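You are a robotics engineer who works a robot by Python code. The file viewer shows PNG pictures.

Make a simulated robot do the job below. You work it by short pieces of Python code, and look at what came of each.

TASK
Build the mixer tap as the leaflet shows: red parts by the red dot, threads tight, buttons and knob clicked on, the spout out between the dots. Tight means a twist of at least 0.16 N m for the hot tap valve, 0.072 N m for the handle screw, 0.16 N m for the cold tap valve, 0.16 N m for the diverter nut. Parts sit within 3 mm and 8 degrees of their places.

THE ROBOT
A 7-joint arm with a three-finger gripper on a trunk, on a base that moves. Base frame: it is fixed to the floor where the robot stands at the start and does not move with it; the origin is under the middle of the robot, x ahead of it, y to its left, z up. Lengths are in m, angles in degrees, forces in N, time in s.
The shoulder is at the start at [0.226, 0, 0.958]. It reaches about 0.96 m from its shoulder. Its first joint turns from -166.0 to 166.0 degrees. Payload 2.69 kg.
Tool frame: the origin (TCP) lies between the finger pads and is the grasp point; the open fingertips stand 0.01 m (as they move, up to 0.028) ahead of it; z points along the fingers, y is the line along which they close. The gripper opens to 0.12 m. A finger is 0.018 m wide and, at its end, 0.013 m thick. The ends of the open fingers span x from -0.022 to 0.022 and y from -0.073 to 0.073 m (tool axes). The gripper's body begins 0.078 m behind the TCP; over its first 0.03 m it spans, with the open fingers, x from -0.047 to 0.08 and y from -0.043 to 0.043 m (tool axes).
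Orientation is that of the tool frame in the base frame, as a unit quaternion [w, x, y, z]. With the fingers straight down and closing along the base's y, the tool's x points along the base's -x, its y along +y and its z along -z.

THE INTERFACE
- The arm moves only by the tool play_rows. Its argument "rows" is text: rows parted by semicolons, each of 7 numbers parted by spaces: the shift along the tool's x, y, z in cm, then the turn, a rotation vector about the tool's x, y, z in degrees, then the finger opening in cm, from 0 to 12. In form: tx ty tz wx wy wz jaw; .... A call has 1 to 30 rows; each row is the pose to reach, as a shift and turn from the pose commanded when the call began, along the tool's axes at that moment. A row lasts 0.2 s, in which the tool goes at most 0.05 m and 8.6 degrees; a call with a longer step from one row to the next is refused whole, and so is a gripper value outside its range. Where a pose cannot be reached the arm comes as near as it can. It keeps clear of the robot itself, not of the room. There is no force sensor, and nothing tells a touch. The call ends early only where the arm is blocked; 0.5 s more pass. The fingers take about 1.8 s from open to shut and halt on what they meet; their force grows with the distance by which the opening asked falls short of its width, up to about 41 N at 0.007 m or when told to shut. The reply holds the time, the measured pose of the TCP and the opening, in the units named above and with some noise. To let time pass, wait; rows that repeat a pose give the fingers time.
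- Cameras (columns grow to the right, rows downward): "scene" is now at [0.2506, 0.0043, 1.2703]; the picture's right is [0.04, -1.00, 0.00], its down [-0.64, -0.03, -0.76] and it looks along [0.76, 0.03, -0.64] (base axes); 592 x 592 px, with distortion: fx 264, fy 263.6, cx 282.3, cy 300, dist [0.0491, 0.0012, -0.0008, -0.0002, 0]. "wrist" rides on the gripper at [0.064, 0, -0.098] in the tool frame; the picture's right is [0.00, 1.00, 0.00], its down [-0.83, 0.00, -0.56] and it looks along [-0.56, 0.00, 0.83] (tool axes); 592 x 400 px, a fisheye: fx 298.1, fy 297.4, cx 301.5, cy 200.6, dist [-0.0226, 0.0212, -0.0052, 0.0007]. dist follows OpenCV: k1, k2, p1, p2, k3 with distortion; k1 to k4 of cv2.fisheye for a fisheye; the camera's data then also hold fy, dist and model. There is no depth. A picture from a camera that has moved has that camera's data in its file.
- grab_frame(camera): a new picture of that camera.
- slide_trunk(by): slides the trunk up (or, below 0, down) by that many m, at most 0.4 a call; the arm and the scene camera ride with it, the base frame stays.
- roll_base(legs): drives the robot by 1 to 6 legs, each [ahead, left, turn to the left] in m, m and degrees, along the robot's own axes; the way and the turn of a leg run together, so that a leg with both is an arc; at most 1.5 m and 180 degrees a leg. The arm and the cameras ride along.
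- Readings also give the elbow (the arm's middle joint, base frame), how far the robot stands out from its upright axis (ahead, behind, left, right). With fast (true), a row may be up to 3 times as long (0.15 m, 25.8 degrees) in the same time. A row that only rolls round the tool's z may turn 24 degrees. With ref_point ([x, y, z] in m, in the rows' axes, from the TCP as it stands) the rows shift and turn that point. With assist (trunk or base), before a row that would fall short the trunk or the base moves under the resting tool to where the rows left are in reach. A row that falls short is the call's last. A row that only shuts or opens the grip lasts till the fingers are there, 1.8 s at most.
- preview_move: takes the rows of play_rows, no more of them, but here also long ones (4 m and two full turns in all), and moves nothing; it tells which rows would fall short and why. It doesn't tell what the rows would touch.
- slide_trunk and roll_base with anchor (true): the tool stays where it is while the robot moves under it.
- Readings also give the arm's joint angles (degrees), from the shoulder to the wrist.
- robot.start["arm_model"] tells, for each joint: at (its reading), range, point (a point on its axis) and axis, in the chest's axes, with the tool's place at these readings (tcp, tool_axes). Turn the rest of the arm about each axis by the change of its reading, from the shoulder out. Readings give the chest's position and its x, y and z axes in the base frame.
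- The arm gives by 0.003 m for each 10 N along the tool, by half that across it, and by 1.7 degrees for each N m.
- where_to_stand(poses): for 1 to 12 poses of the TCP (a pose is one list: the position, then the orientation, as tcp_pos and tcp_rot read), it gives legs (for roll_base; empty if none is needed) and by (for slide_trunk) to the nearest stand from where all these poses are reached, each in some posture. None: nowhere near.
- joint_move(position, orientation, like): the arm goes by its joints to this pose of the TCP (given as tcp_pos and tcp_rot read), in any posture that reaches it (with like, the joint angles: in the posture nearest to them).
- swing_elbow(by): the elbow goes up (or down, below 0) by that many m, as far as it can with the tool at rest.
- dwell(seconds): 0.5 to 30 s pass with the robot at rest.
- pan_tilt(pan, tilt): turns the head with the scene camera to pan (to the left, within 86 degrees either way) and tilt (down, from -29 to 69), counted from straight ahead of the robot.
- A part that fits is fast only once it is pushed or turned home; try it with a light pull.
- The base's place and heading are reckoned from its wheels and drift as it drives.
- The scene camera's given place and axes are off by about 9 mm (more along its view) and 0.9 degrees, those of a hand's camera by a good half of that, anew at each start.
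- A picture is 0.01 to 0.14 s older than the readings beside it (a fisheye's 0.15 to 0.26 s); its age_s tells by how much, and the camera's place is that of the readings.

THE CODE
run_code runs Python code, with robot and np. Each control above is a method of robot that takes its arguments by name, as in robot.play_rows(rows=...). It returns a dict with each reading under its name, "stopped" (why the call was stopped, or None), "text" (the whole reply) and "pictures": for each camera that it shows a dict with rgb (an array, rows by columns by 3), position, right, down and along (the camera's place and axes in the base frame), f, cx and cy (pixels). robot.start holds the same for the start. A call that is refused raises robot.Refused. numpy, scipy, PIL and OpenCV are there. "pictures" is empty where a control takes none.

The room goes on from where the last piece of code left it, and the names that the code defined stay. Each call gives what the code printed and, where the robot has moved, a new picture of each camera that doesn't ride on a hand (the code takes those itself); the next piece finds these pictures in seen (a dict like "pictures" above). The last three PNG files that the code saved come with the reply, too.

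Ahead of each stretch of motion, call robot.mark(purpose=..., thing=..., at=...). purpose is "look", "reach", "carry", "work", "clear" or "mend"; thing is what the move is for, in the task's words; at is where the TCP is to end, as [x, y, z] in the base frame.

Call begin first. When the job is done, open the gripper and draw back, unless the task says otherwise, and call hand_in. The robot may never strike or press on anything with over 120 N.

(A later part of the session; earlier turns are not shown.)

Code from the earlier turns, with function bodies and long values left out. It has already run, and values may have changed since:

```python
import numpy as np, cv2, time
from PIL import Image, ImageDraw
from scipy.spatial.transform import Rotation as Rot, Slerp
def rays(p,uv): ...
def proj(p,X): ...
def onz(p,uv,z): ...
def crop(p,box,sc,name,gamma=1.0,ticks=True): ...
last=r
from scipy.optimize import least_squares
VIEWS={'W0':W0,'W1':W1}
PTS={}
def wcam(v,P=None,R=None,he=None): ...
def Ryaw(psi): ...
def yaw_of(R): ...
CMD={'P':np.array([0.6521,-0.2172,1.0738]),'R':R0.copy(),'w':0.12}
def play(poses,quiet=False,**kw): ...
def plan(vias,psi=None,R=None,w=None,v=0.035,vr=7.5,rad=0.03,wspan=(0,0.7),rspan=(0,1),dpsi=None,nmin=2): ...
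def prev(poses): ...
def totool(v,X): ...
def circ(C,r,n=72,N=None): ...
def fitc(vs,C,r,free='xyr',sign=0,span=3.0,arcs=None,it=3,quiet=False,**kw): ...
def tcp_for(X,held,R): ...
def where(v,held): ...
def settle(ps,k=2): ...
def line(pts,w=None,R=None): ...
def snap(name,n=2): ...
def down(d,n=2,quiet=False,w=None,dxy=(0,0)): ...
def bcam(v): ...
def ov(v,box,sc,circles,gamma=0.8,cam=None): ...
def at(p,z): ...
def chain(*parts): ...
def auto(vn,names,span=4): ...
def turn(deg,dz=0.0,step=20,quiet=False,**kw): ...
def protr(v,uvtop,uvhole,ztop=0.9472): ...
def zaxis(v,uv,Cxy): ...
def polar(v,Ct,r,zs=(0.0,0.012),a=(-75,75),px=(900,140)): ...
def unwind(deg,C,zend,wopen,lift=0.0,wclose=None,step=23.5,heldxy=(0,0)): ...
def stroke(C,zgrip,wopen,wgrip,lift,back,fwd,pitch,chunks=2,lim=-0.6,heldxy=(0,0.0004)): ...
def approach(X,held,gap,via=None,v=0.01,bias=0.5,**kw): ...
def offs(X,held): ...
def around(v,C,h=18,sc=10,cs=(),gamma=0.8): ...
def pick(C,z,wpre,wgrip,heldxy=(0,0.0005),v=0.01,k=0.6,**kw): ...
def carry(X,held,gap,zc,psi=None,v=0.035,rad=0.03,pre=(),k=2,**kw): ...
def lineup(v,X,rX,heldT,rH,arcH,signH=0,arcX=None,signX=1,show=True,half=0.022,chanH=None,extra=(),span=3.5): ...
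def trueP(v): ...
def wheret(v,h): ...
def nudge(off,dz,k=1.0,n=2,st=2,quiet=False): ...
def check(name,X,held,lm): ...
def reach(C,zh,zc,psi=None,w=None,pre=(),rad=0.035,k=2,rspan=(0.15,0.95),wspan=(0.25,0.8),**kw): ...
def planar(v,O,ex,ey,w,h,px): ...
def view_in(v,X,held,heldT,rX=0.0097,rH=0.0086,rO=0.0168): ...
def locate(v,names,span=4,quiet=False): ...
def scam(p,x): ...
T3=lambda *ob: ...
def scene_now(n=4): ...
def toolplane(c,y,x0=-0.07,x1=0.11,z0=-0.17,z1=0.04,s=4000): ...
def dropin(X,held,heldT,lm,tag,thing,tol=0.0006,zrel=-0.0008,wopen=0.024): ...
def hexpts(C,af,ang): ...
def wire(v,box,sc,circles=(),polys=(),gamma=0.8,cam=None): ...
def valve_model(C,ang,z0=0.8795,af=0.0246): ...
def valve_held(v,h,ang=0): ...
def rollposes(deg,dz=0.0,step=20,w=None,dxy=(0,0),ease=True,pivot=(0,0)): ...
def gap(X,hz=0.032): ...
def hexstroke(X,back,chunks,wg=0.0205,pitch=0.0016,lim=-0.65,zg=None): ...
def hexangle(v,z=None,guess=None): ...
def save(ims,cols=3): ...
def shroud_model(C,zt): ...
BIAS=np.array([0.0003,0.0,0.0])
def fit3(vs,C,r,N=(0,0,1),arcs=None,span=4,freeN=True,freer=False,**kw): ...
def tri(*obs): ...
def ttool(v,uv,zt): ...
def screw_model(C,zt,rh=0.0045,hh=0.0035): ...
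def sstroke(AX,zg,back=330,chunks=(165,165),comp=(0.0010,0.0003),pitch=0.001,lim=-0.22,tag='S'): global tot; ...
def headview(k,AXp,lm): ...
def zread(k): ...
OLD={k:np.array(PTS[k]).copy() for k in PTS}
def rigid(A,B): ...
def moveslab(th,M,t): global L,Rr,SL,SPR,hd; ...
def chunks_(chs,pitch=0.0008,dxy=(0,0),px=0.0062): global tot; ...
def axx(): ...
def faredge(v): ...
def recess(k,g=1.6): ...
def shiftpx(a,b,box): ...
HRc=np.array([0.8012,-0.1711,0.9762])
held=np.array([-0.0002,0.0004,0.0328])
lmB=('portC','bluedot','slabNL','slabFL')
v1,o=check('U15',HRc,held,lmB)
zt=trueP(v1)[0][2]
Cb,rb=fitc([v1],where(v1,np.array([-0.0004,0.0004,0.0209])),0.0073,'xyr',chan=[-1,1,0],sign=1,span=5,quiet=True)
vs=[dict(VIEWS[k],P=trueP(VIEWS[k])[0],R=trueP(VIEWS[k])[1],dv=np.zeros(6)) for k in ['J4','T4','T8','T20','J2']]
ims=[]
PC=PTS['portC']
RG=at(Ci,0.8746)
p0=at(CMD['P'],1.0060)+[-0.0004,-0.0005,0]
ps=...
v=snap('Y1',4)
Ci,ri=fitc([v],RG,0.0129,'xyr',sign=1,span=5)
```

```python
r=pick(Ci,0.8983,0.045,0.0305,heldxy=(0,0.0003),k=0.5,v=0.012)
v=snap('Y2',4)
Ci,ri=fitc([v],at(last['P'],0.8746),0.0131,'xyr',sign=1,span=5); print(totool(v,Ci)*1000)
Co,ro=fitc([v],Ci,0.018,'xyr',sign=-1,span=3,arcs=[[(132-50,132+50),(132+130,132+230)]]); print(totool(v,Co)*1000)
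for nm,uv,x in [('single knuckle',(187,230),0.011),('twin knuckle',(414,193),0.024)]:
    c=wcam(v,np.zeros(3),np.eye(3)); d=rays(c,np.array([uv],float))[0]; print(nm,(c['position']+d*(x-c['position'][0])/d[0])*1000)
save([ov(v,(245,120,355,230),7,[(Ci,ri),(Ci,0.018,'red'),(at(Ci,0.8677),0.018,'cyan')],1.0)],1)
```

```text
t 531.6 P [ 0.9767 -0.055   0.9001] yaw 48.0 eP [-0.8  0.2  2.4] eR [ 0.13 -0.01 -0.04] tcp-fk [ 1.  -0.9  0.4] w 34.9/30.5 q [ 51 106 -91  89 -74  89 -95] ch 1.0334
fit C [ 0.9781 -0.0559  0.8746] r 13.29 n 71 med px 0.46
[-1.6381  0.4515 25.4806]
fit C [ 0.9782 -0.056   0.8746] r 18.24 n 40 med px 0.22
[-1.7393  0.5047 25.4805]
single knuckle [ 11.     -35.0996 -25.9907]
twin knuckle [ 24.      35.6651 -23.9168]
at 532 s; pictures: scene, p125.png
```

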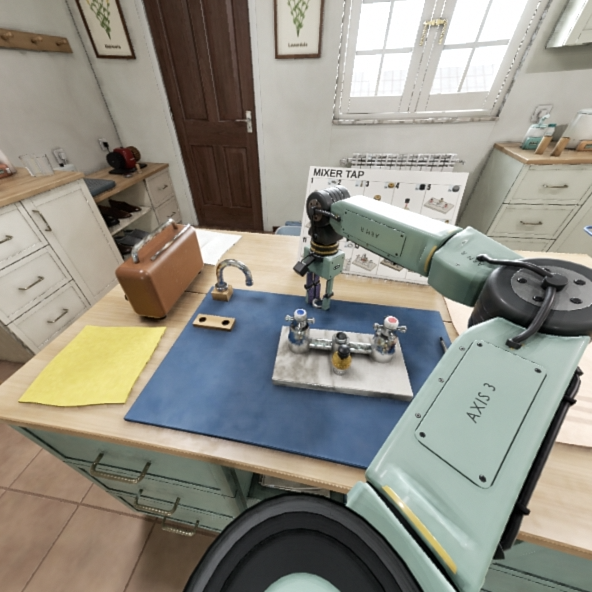

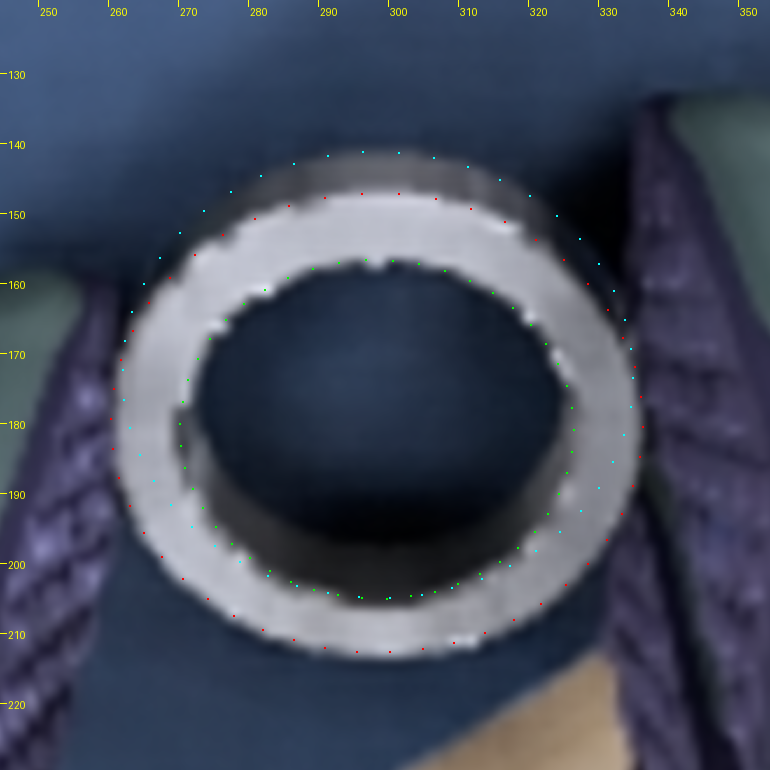

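```python
held=np.array([-0.0013,0.00045,0.0318]); rtop=np.array([-0.0013,0.00045,0.0249])
PC=PTS['portC'].copy()
robot.mark(purpose='carry',thing='white ring',at=[0.810,-0.086,0.954])
P=tcp_for(at(PC,0.929+0.003),held,Ryaw(53))-BIAS+[0.0008,0,0]
p0=CMD['P'].copy()
ps=settle(plan([at(p0,0.975)+[-0.01,-0.005,0],at(P,0.99)+[0.012,-0.001,0],P],psi=53,rad=0.05,v=0.028),2)
print(np.array([p[0] for p in ps]).round(3))
play(ps)
v=snap('Y3',4)
save([wire(v,(0,0,592,400),1.5,[(PTS['reddot'],0.008),(PTS['bluedot'],0.008),(PC,0.0104)],[[PTS[k] for k in ['slabNR','slabFR','slabFL','slabNL','slabNR']]]),ov(v,(245,120,355,230),5.5,[(PC,0.0104),(PC,0.012,'red')],1.0)],2)
```

```text
[[ 0.977 -0.055  0.902]
 [ 0.976 -0.056  0.913]
 [ 0.973 -0.057  0.932]
 [ 0.963 -0.06   0.956]
 [ 0.942 -0.065  0.974]
 [ 0.916 -0.069  0.98 ]
 [ 0.889 -0.074  0.983]
 [ 0.861 -0.079  0.986]
 [ 0.836 -0.083  0.984]
 [ 0.818 -0.085  0.976]
 [ 0.811 -0.086  0.967]
 [ 0.809 -0.086  0.964]
 [ 0.809 -0.086  0.964]
 [ 0.809 -0.086  0.964]]
t 534.5 P [ 0.8081 -0.0856  0.9635] yaw 53.2 eP [-1.2 -0.1 -0.3] eR [0.09 0.2  0.18] tcp-fk [-0.2 -1.1  1.3] w 34.9/30.5 q [ 77 109 -74 119 -66  94 -81] ch 1.0329
at 535 s; pictures: scene, p126.png
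```

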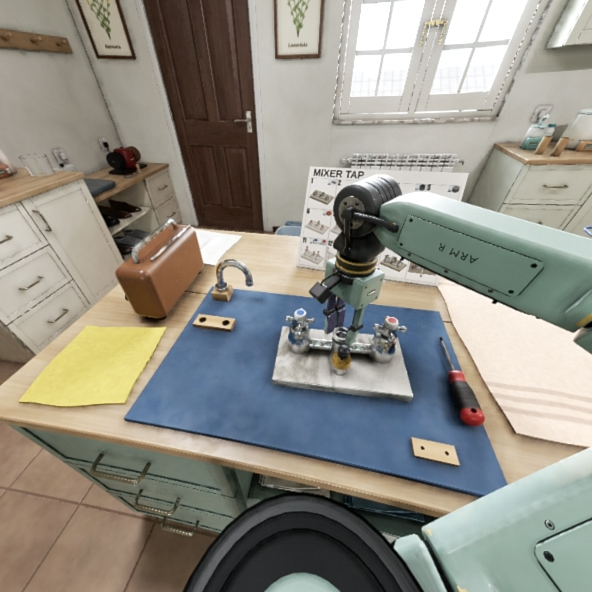

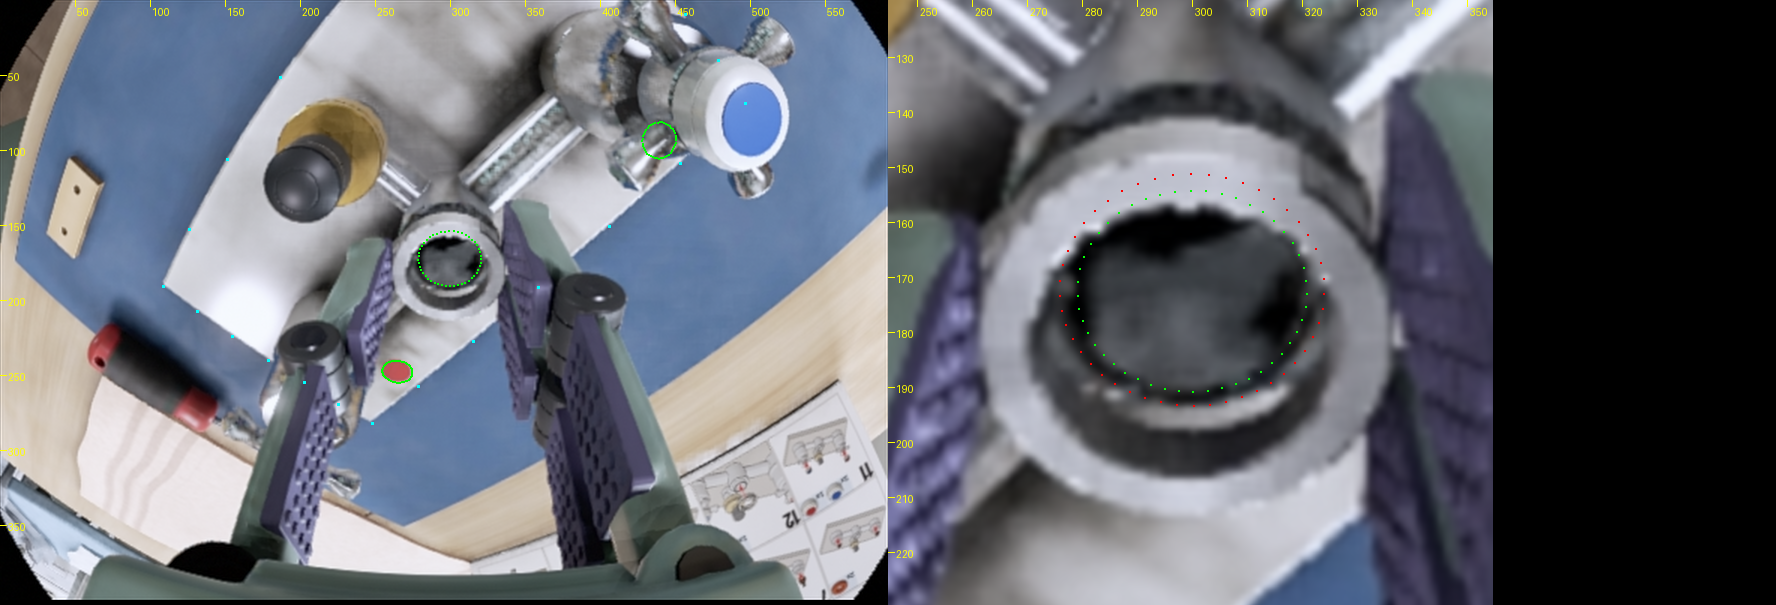

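```python
v=VIEWS['Y3']; locate(v,('slabNR','reddot',('portC',0.0104,[(80,280)])))
vt=dict(v,P=trueP(v)[0],R=trueP(v)[1],dv=np.zeros(6)); a0=127
Cp,rp=fitc([vt],PC,0.0104,'xy',sign=1,span=4,arcs=[[(a0+80,a0+280)]])
Co,ro=fitc([vt],where(vt,rtop),0.0181,'xy',sign=-1,span=3,arcs=[[(a0+130,a0+230),(a0-30,a0+30)]]); print(totool(vt,Co)*1000)
print('ring-port',(wheret(v,held)-at(PC,0.929))*1000,(Co-Cp)*1000,'true-cmd',(trueP(v)[0]-CMD['P'])*1000)
save([ov(v,(255,130,345,220),9,[(PC,0.0104),(PC,0.012,'red'),(at(PC,0.9218),0.0172,'cyan'),(wheret(v,held),0.013,'yellow')],0.7)],1)
```

```text
Y3 pic pose [ 0.8081 -0.0845  0.9636] dv [-0.04  1.09  0.18] [-0.06 -0.03  0.19] res [ 0.4  3.5  0.6  4.8 -3.  -4. ]
fit C [ 0.8104 -0.0872  0.9289] r 10.40 n 37 med px 0.64
fit C [ 0.8091 -0.0853  0.9387] r 18.10 n 26 med px 0.22
[-1.3314  0.4324 24.9   ]
ring-port [-0.8486  1.0137  2.8359] [-1.2673  1.8363  9.8068] true-cmd [-1.2613  0.9906 -0.1605]
at 535 s; pictures: p127.png
```

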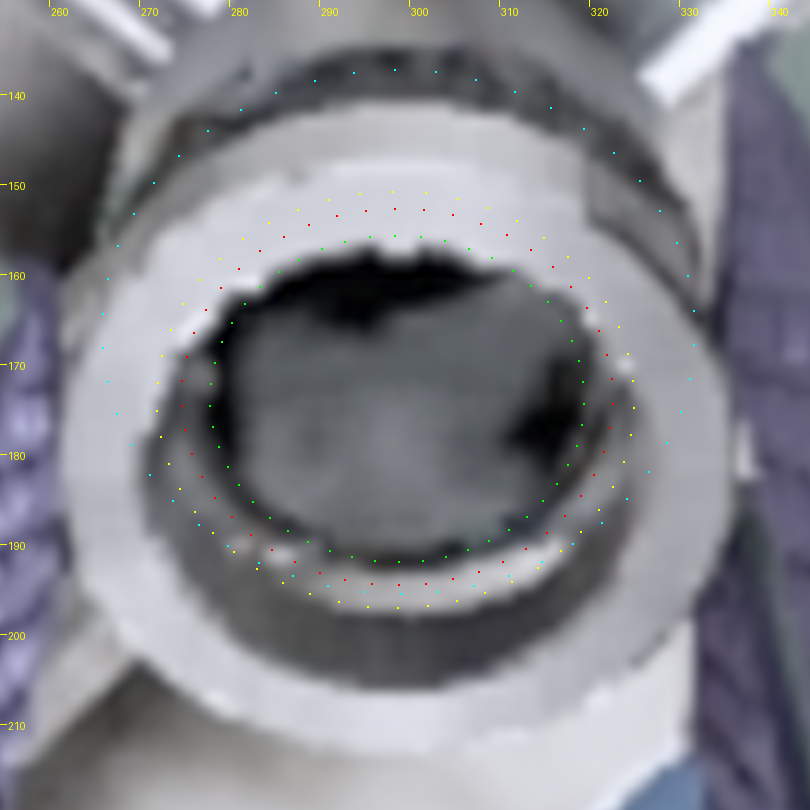

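```python
def portoff(k):
    v=snap(k,3); a0=180-yaw_of(v['R'])
    zc=v['P'][2]
    Cp,rp=fitc([v],PC,0.01075,'xy',sign=1,span=4,arcs=[[(a0+85,a0+275)]],quiet=True)
    o=(where(v,held)-Cp); print(k,'ring-port',(o*1000).round(2),'in tool',(o@v['R']*1000).round(2),'port',Cp); return v,o,Cp
v=VIEWS['Y3']; Cp,_=fitc([v],PC,0.01075,'xy',sign=1,span=4,arcs=[[(127+85,127+275)]]); print((where(v,held)-Cp)*1000)
nudge((-0.0007,0.0008),-0.0015,n=1,st=2)
v,o,Cp=portoff('Y4')
save([ov(v,(255,130,345,220),9,[(Cp,0.01075),(Cp,0.0123,'red'),(at(Cp,0.9218),0.0178,'cyan')],0.7,cam=wcam(v))],1)
```

```text
fit C [ 0.8104 -0.0877  0.9289] r 10.75 n 38 med px 0.52
[-1.2344  1.3407  2.7253]
t 535.2 P [ 0.81   -0.0865  0.9625] yaw 53.1 eP [-0.1 -0.2  0.2] eR [-0.    0.11  0.15] tcp-fk [-0.6 -2.1  1. ] w 34.9/30.5 q [ 77 109 -74 119 -66  94 -82] ch 1.0329
Y4 ring-port [-0.45  1.71  1.76] in tool [ 1.64  0.66 -1.76] port [ 0.8115 -0.089   0.9289]
at 535 s; pictures: scene, p128.png
```

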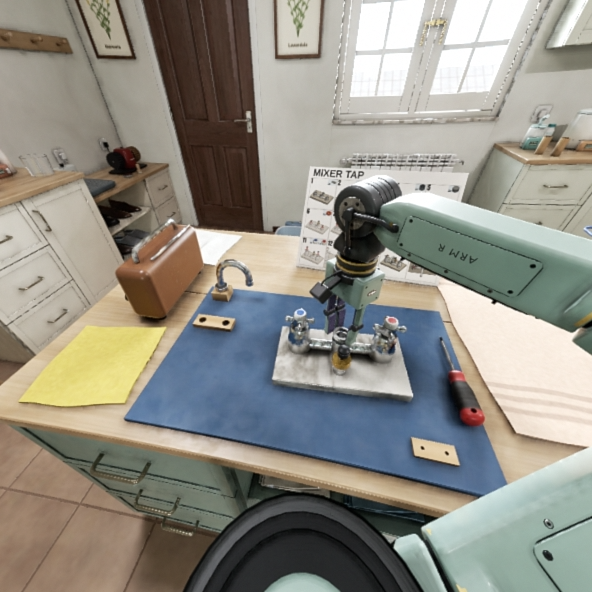

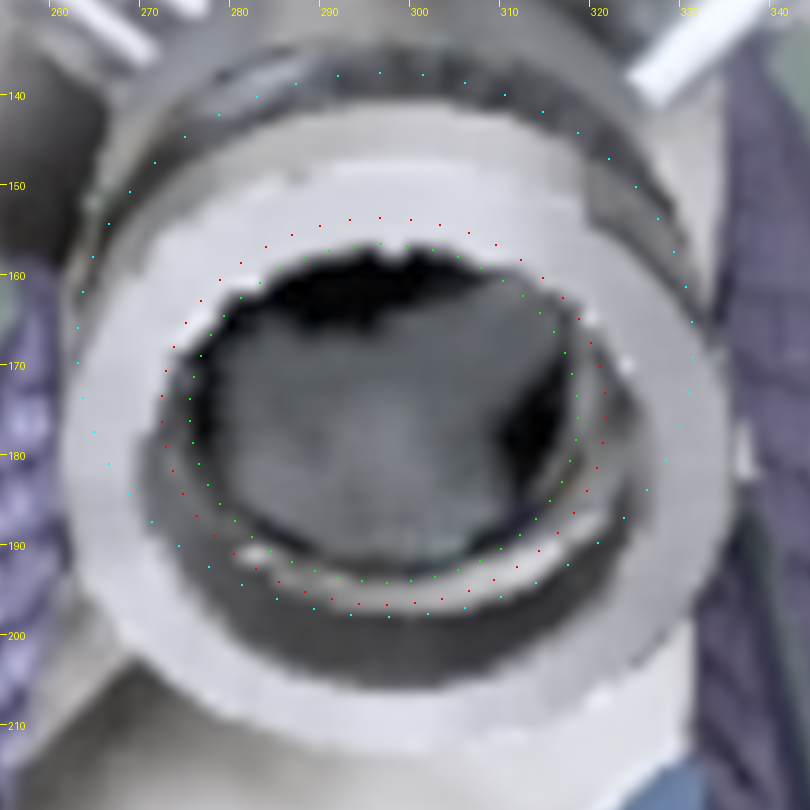

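```python
p0=CMD['P'].copy(); d=np.array([-0.0002,-0.0007,0])
r=play(settle(line([p0+d,p0+d+[0,0,-0.002],p0+d+[0,0,-0.004]]),2))
v=snap('Y5',3)
Co,ro=fitc([v],where(v,rtop),0.0181,'xy',sign=-1,span=3,arcs=[[(127+130,127+230),(127-30,127+30)]]); print(totool(v,Co)*1000)
save([crop(v,(255,130,345,220),9,None,0.7)],1)
```

```text
t 536.3 P [ 0.8096 -0.0867  0.9585] yaw 53.1 eP [-0.2  0.3  0.2] eR [0.09 0.13 0.13] tcp-fk [-0.2 -1.2  1.1] w 34.9/30.5 q [ 77 108 -74 119 -66  94 -82] ch 1.0329
fit C [ 0.809  -0.0868  0.9336] r 18.10 n 25 med px 0.66
[ 0.2851 -0.4943 24.9051]
at 536 s; pictures: scene, p129.png
```

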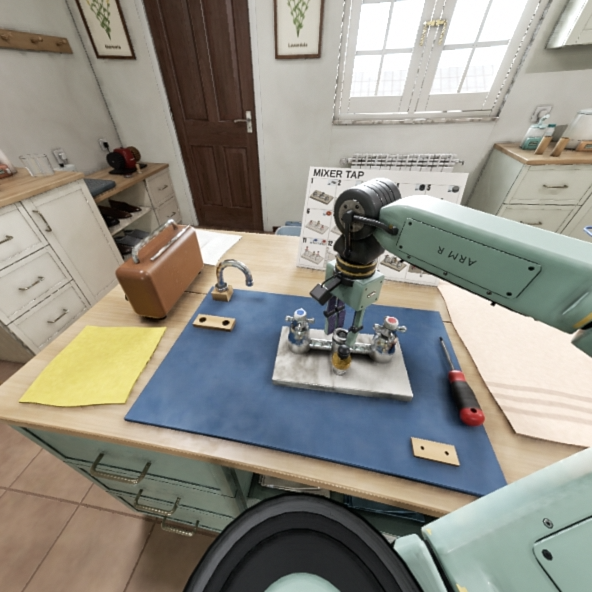

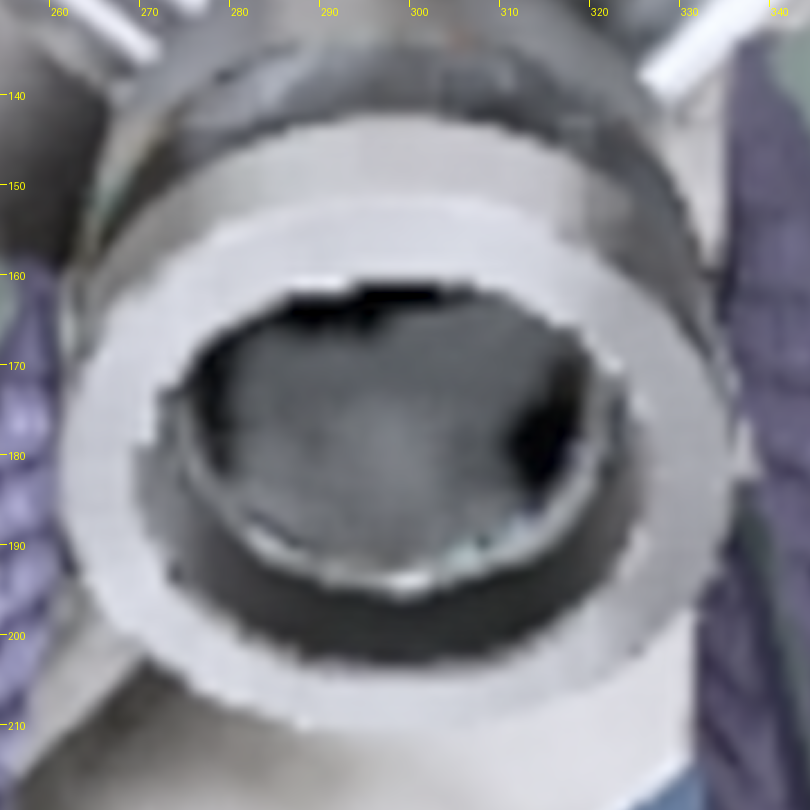

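```python
p0=CMD['P'].copy(); d=CMD['R']@np.array([0.0012,0,0])
r=play(settle(line([p0+d,p0+d+[0,0,-0.001],p0+d+[0,0,-0.0025]]),2))
v=snap('Y6',3)
save([crop(VIEWS['Y5'],(255,130,345,220),8,None,0.7),crop(v,(255,130,345,220),8,None,0.7)],2)
```

```text
t 537.4 P [ 0.8086 -0.0861  0.9558] yaw 53.1 eP [-0.5 -0.1 -0. ] eR [ 0.07 -0.01  0.06] tcp-fk [ 1.  -1.4  0.9] w 34.9/30.5 q [ 77 108 -75 119 -66  94 -81] ch 1.0329
at 537 s; pictures: scene, p130.png
```

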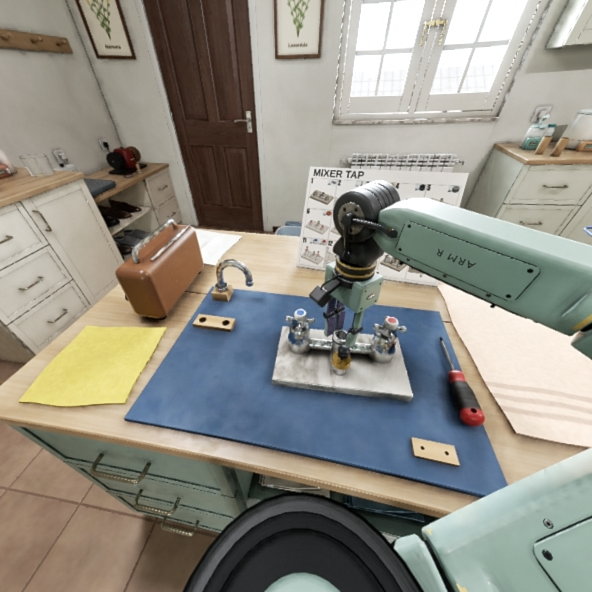

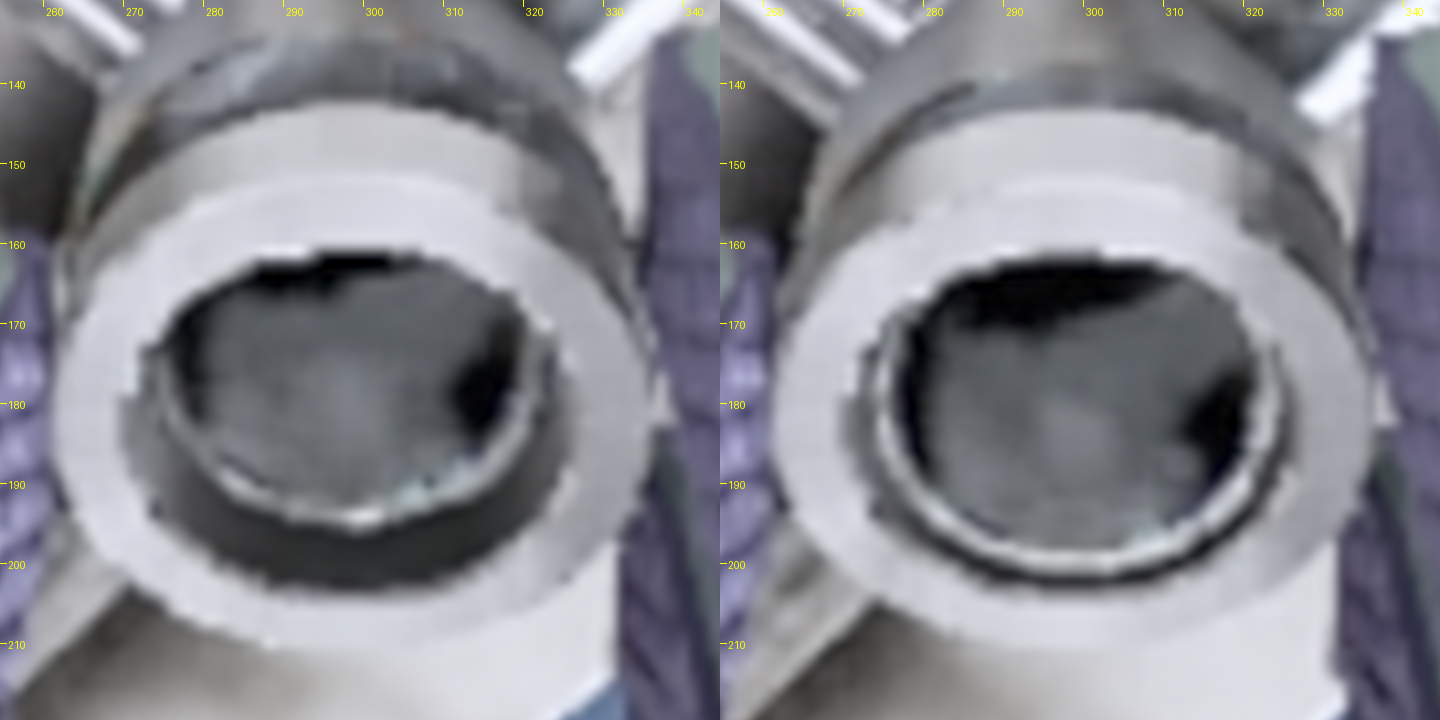

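```python
p0=CMD['P'].copy(); d=CMD['R']@np.array([-0.0002,0,0])
r=play(settle(line([p0+d+[0,0,-0.002],p0+d+[0,0,-0.0045]]),2))
v=snap('Y7',3)
save([crop(VIEWS['Y4'],(255,130,345,220),8,None,0.7),crop(v,(255,130,345,220),8,None,0.7)],2)
```

```text
t 538.3 P [ 0.8088 -0.0859  0.953 ] yaw 53.2 eP [-0.4  0.3  1.7] eR [-0.01  0.02  0.19] tcp-fk [-0.8 -1.5  1.7] w 34.9/30.5 q [ 77 108 -75 120 -67  93 -81] ch 1.0330
at 538 s; pictures: scene, p131.png
```

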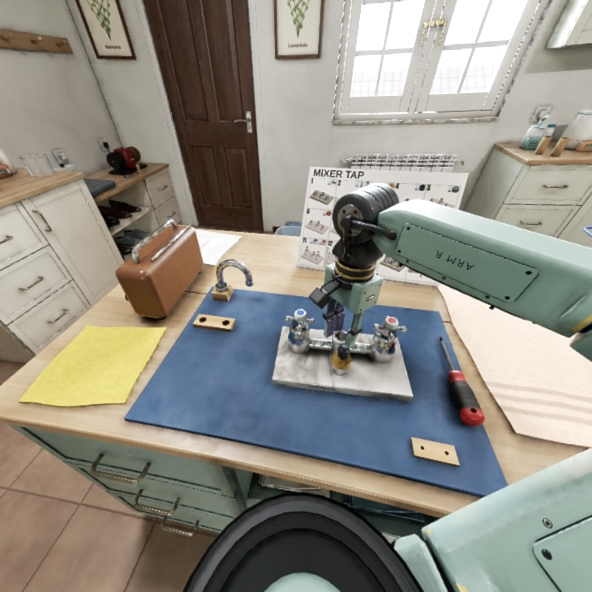

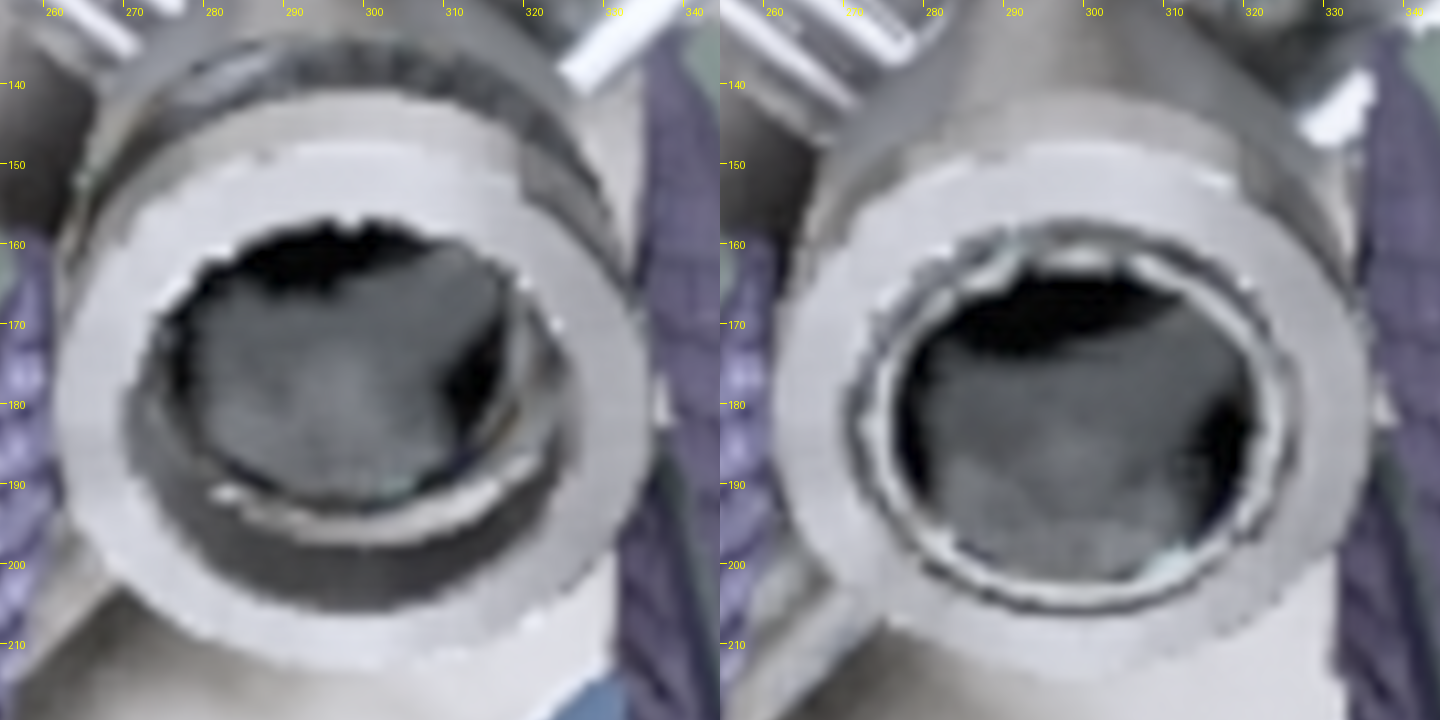

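```python
Xs=np.array([1.002,0.18,0.935])
res=[]
for k,vv in VIEWS.items():
    c=wcam(vv); uv=proj(c,Xs[None])[0]; d=np.linalg.norm(Xs-c['position'])
    if 20<uv[0]<572 and 20<uv[1]<380 and (Xs-c['position'])@c['along']>0: res.append((round(float(d),3),k,uv.round().tolist(),round(float(yaw_of(vv['R'])))))
res.sort(key=lambda r:r[0]); print(res[:30])
ims=[]
for k in ['U1','T10','U3','U10']:
    c=bcam(VIEWS[k]); uv=proj(c,Xs[None])[0]; d=np.linalg.norm(Xs-c['position']); h=int(0.075/d*298); h=min(h,120)
    im=crop(VIEWS[k],(uv[0]-h,uv[1]-h,uv[0]+h,uv[1]+h),400/h,None,0.9); ims.append(im)
save(ims,2)
```

```text
[(0.066, 'G3', [238.0, 140.0], -169), (0.082, 'G2', [257.0, 114.0], -169), (0.141, 'U2', [178.0, 334.0], 0), (0.147, 'G1', [278.0, 72.0], -169), (0.158, 'U1', [190.0, 294.0], 0), (0.166, 'V2', [498.0, 300.0], 67), (0.184, 'V1', [476.0, 255.0], 68), (0.322, 'T15_3', [27.0, 192.0], -126), (0.329, 'N4', [560.0, 354.0], -14), (0.33, 'N3', [557.0, 343.0], -14), (0.336, 'T18_1', [65.0, 244.0], -111), (0.336, 'T18', [65.0, 243.0], -111), (0.347, 'T19', [120.0, 294.0], -93), (0.35, 'U5', [480.0, 295.0], 5), (0.35, 'U60', [480.0, 293.0], 5), (0.35, 'U61', [480.0, 293.0], 5), (0.35, 'U7', [481.0, 295.0], 5), (0.352, 'U4', [478.0, 291.0], 5), (0.356, 'U3', [475.0, 289.0], 5), (0.358, 'T15_4', [199.0, 333.0], -71), (0.358, 'T20', [195.0, 331.0], -72), (0.359, 'T8', [199.0, 332.0], -71), (0.359, 'T90', [200.0, 332.0], -71), (0.359, 'T91', [200.0, 332.0], -71), (0.359, 'T11b', [198.0, 331.0], -71), (0.359, 'T13b', [200.0, 331.0], -71), (0.36, 'T12b', [200.0, 332.0], -71), (0.362, 'T13a', [313.0, 349.0], -41), (0.362, 'T14a', [313.0, 348.0], -41), (0.363, 'T10', [311.0, 346.0], -41)]
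at 538 s; pictures: p132.png
```

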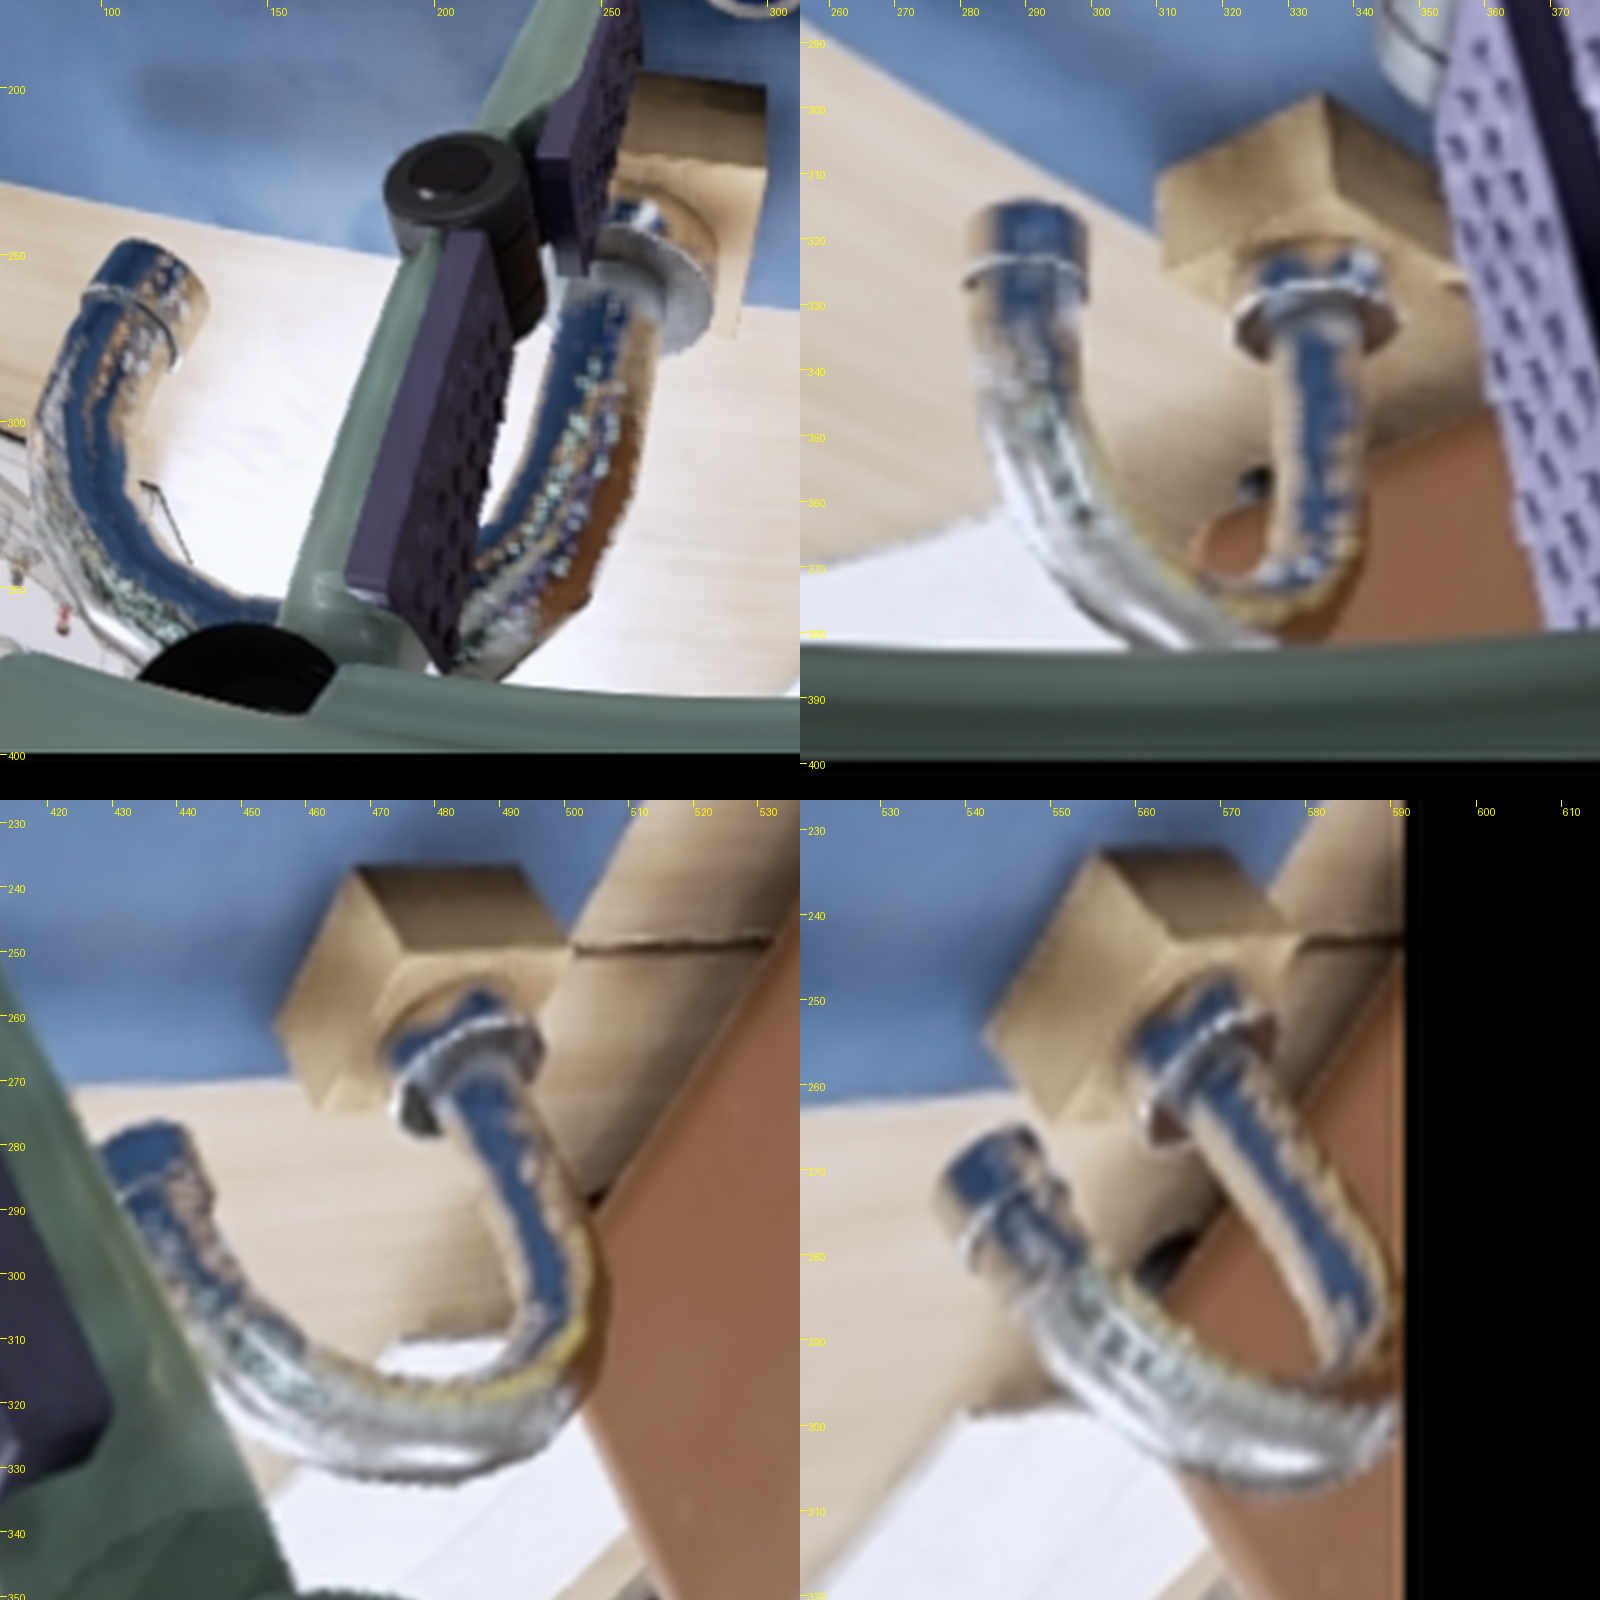

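```python
SOB={'U1':dict(fl=(259.3,261.5),nz=(108.7,272.6),cl=[(252.7,287.6),(246.7,317.6),(233.2,347.6),(93.7,305.6),(102.7,335.6),(120.7,355.1)]),
'T10':dict(fl=(334.2,333.1),nz=(290.1,326.9),cl=[(334.4,344.5),(335.1,362.8),(290.5,344.5),(297.4,362.8),(310.4,375.8)]),
'U3':dict(fl=(485.1,269.5),nz=(438.1,290.8),cl=[(490.9,282.2),(499.1,299.3),(498.6,316.4),(482.3,325.2),(462.2,319.5),(448.2,307.1)]),
'U10':dict(fl=(568.5,259.5),nz=(545.8,276),cl=[(576.4,268.9),(585.2,283.1),(575.8,302.2),(561.6,294.2),(552.2,284.2)])}
def spout_local(h,Ra,d):
    a=np.linspace(0,np.pi,60)
    return np.r_[np.c_[np.zeros(20),np.zeros(20),np.linspace(0,h,20,endpoint=False)],np.c_[Ra-Ra*np.cos(a),0*a,h+Ra*np.sin(a)],np.c_[np.full(8,2*Ra),np.zeros(8),h-np.linspace(0,d,9)[1:]]]
def spoutR(x): return Rot.from_euler('ZYX',[x[3],x[4],x[5]],degrees=True).as_matrix()
def spout_pts(x): return x[:3]+spout_local(*x[6:9])@spoutR(x).T
def polyd(uv,Q):
    A,B=Q[:-1],Q[1:]; t=np.clip(((uv-A)*(B-A)).sum(1)/(((B-A)**2).sum(1)+1e-12),0,1); D=uv-(A+t[:,None]*(B-A)); i=np.argmin((D**2).sum(1)); n=np.array([-(B-A)[i,1],(B-A)[i,0]]); return D[i]@n/np.linalg.norm(n)
def sres(x,OB=SOB):
    Pw=spout_pts(x); o=[]
    for k,ob in OB.items():
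        Q=proj(bcam(VIEWS[k]),Pw)
        if 'fl' in ob: o+=list(Q[0]-ob['fl'])
        if 'nz' in ob: o+=list(Q[-1]-ob['nz'])
        o+=[polyd(np.array(u),Q) for u in ob['cl']]
    return np.array(o)
x0=np.array([1.008,0.212,0.903,-101,0,0,0.04,0.041,0.012])
o=least_squares(sres,x0,x_scale=[1e-3]*3+[1,1,1]+[1e-3]*3,loss='soft_l1'); SP=o.x; print(SP.round(4)); print(o.fun.round(1))
def spoutov(v,box,sc,x,cam=None,gamma=0.9):
    c=cam or bcam(v); im=crop(v,box,sc,None,gamma); d=ImageDraw.Draw(im); Rm=spoutR(x)
    for Pw,col in [(spout_pts(x),'lime'),(circ(x[:3],0.0155,48,Rm[:,2]),'red'),(circ(x[:3]+Rm[:,2]*0.02,0.0086,32,Rm[:,2]),'yellow'),(circ(spout_pts(x)[-1],0.0098,32,Rm[:,2]),'red')]:
        for u in proj(c,Pw): a,b=(u[0]-int(box[0])+.5)*sc-.5,(u[1]-int(box[1])+.5)*sc-.5; d.rectangle([a-1,b-1,a+1,b+1],fill=col)
    return im
ims=[]
for k in ['U2','V1','V2','G1']:
    c=bcam(VIEWS[k]); uv=proj(c,Xs[None])[0]; h=130; uv=np.clip(uv,[h,h],[592-h,400-h]); ims.append(spoutov(VIEWS[k],(uv[0]-h,uv[1]-h,uv[0]+h,uv[1]+h),2.6,SP))
save(ims,2)
```

```text
[   1.008     0.2123    0.9034 -100.4559    2.5158   -0.4173    0.0389    0.0408    0.0057]
[-0.5  0.1 -0.  -0.3  0.8  0.9 -1.3 -2.1  0.5  1.8 -2.3  0.1 -1.   1.2 -2.  -2.2  0.8  0.6  1.1  0.6 -0.6  0.1 -0.8  1.3  0.7 -1.4 -1.4 -0.3  0.8  0.5 -0.9
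  1.8 -0.2 -0.1 -0.  -1.8 -1.1 -0.8]
at 538 s; pictures: p133.png
```

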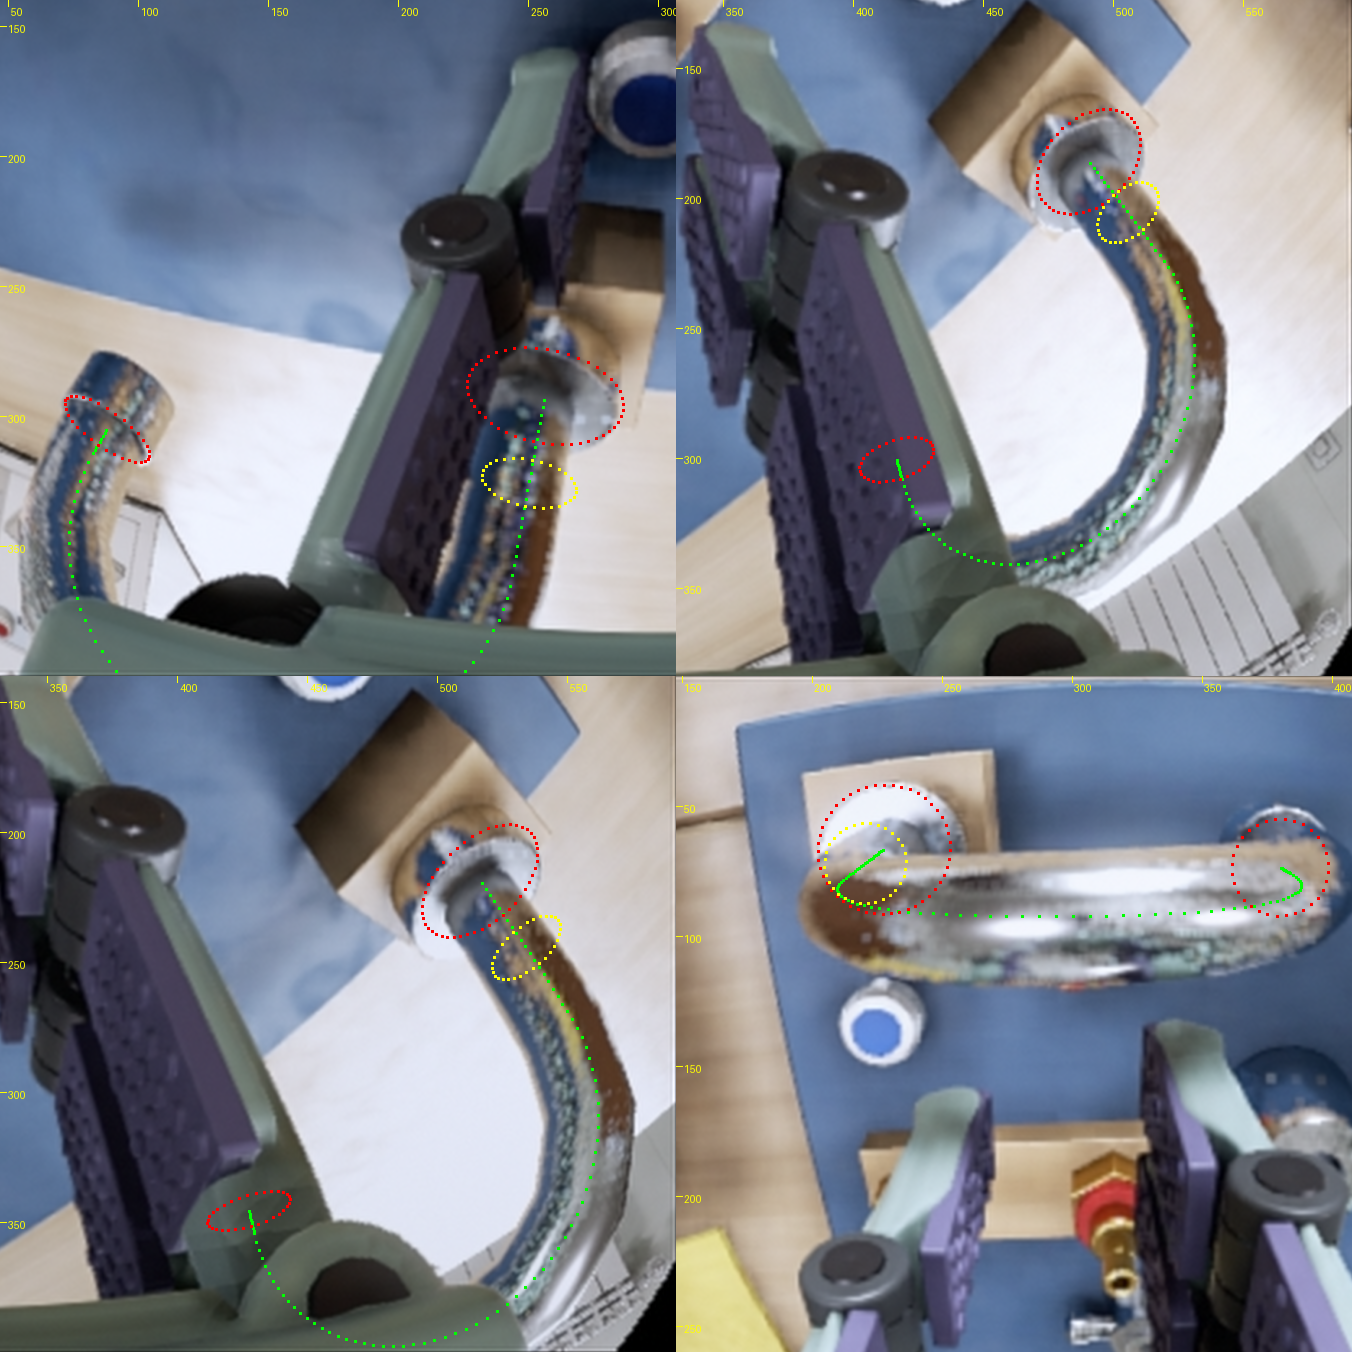

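```python
robot.mark(purpose='reach',thing='spout',at=[1.0078,0.2105,0.944])
RS=np.array([1.0078,0.2105,0.93])
p0=CMD['P']+[0,0,0.0012]
ps=chain(lambda:line([p0],w=0.043),lambda:settle(plan([at(p0,1.04),at(RS,1.04),at(RS,0.975)-BIAS],psi=100.5,w=0.036,rad=0.03,v=0.033,rspan=(0.25,0.82),wspan=(0.3,0.8)),2))
print(np.array([np.r_[p[0],yaw_of(p[1]),p[2]] for p in ps]).round(3)); prev(ps)
# where is the case next to the spout?
s_=scene_now(); vv=VIEWS['U1']
print(onz(bcam(vv),np.array([(470,108),(490,90),(425,240)]),0.865))
```

```text
[[  0.809  -0.086   0.953  53.      0.043]
 [  0.809  -0.086   0.955  53.      0.043]
 [  0.809  -0.086   0.962  53.      0.043]
 [  0.809  -0.086   0.974  53.      0.043]
 [  0.809  -0.086   0.991  53.      0.043]
 [  0.809  -0.086   1.012  53.      0.043]
 [  0.815  -0.077   1.035  53.18    0.043]
 [  0.832  -0.052   1.04   54.618   0.036]
 [  0.849  -0.026   1.04   57.495   0.036]
 [  0.867   0.      1.04   61.81    0.036]
 [  0.885   0.027   1.04   67.172   0.036]
 [  0.902   0.053   1.04   72.583   0.036]
 [  0.92    0.079   1.04   77.995   0.036]
 [  0.937   0.105   1.04   83.406   0.036]
 [  0.955   0.132   1.04   88.817   0.036]
 [  0.973   0.158   1.04   93.853   0.036]
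 [  0.99    0.183   1.04   97.507   0.036]
 [  1.003   0.204   1.033  99.722   0.036]
 [  1.008   0.21    1.013 100.499   0.036]
 [  1.008   0.21    0.997 100.5     0.036]
 [  1.008   0.21    0.985 100.5     0.036]
 [  1.008   0.21    0.977 100.5     0.036]
 [  1.008   0.21    0.975 100.5     0.036]
 [  1.008   0.21    0.975 100.5     0.036]
 [  1.008   0.21    0.975 100.5     0.036]]
every row is in reach
[[0.9228 0.3393 0.865 ]
 [0.9093 0.3518 0.865 ]
 [1.0273 0.3317 0.865 ]]
at 538 s; pictures: scene
```

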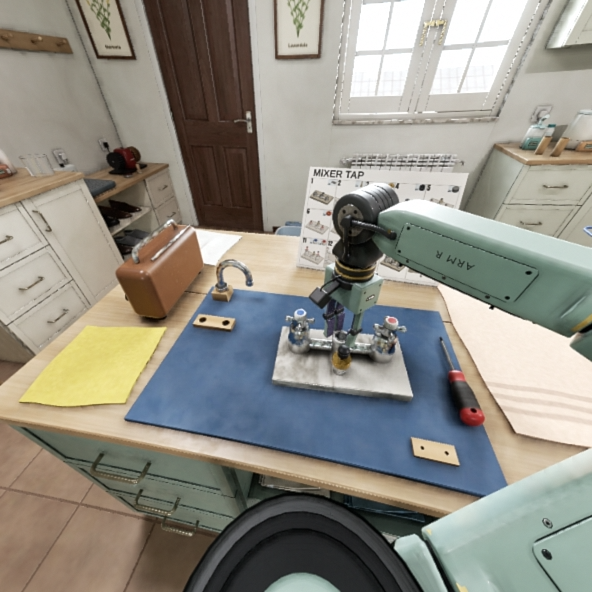

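```python
play(ps)
v=snap('Z1',4); s_=scene_now()
save([spoutov(v,(180,80,420,380),3.2,SP),crop(s_,(280,300,400,390),7,None,1.0)],2)
```

```text
t 543.4 P [1.0058 0.2095 0.9749] yaw 100.6 eP [-1.7 -1.  -0.1] eR [-0.07 -0.08  0.09] tcp-fk [-0.4 -1.4  1.7] w 35.7/36.0 q [ 15 110 -91  66 -71  97 -27] ch 1.0326
at 543 s; pictures: scene, p134.png
```

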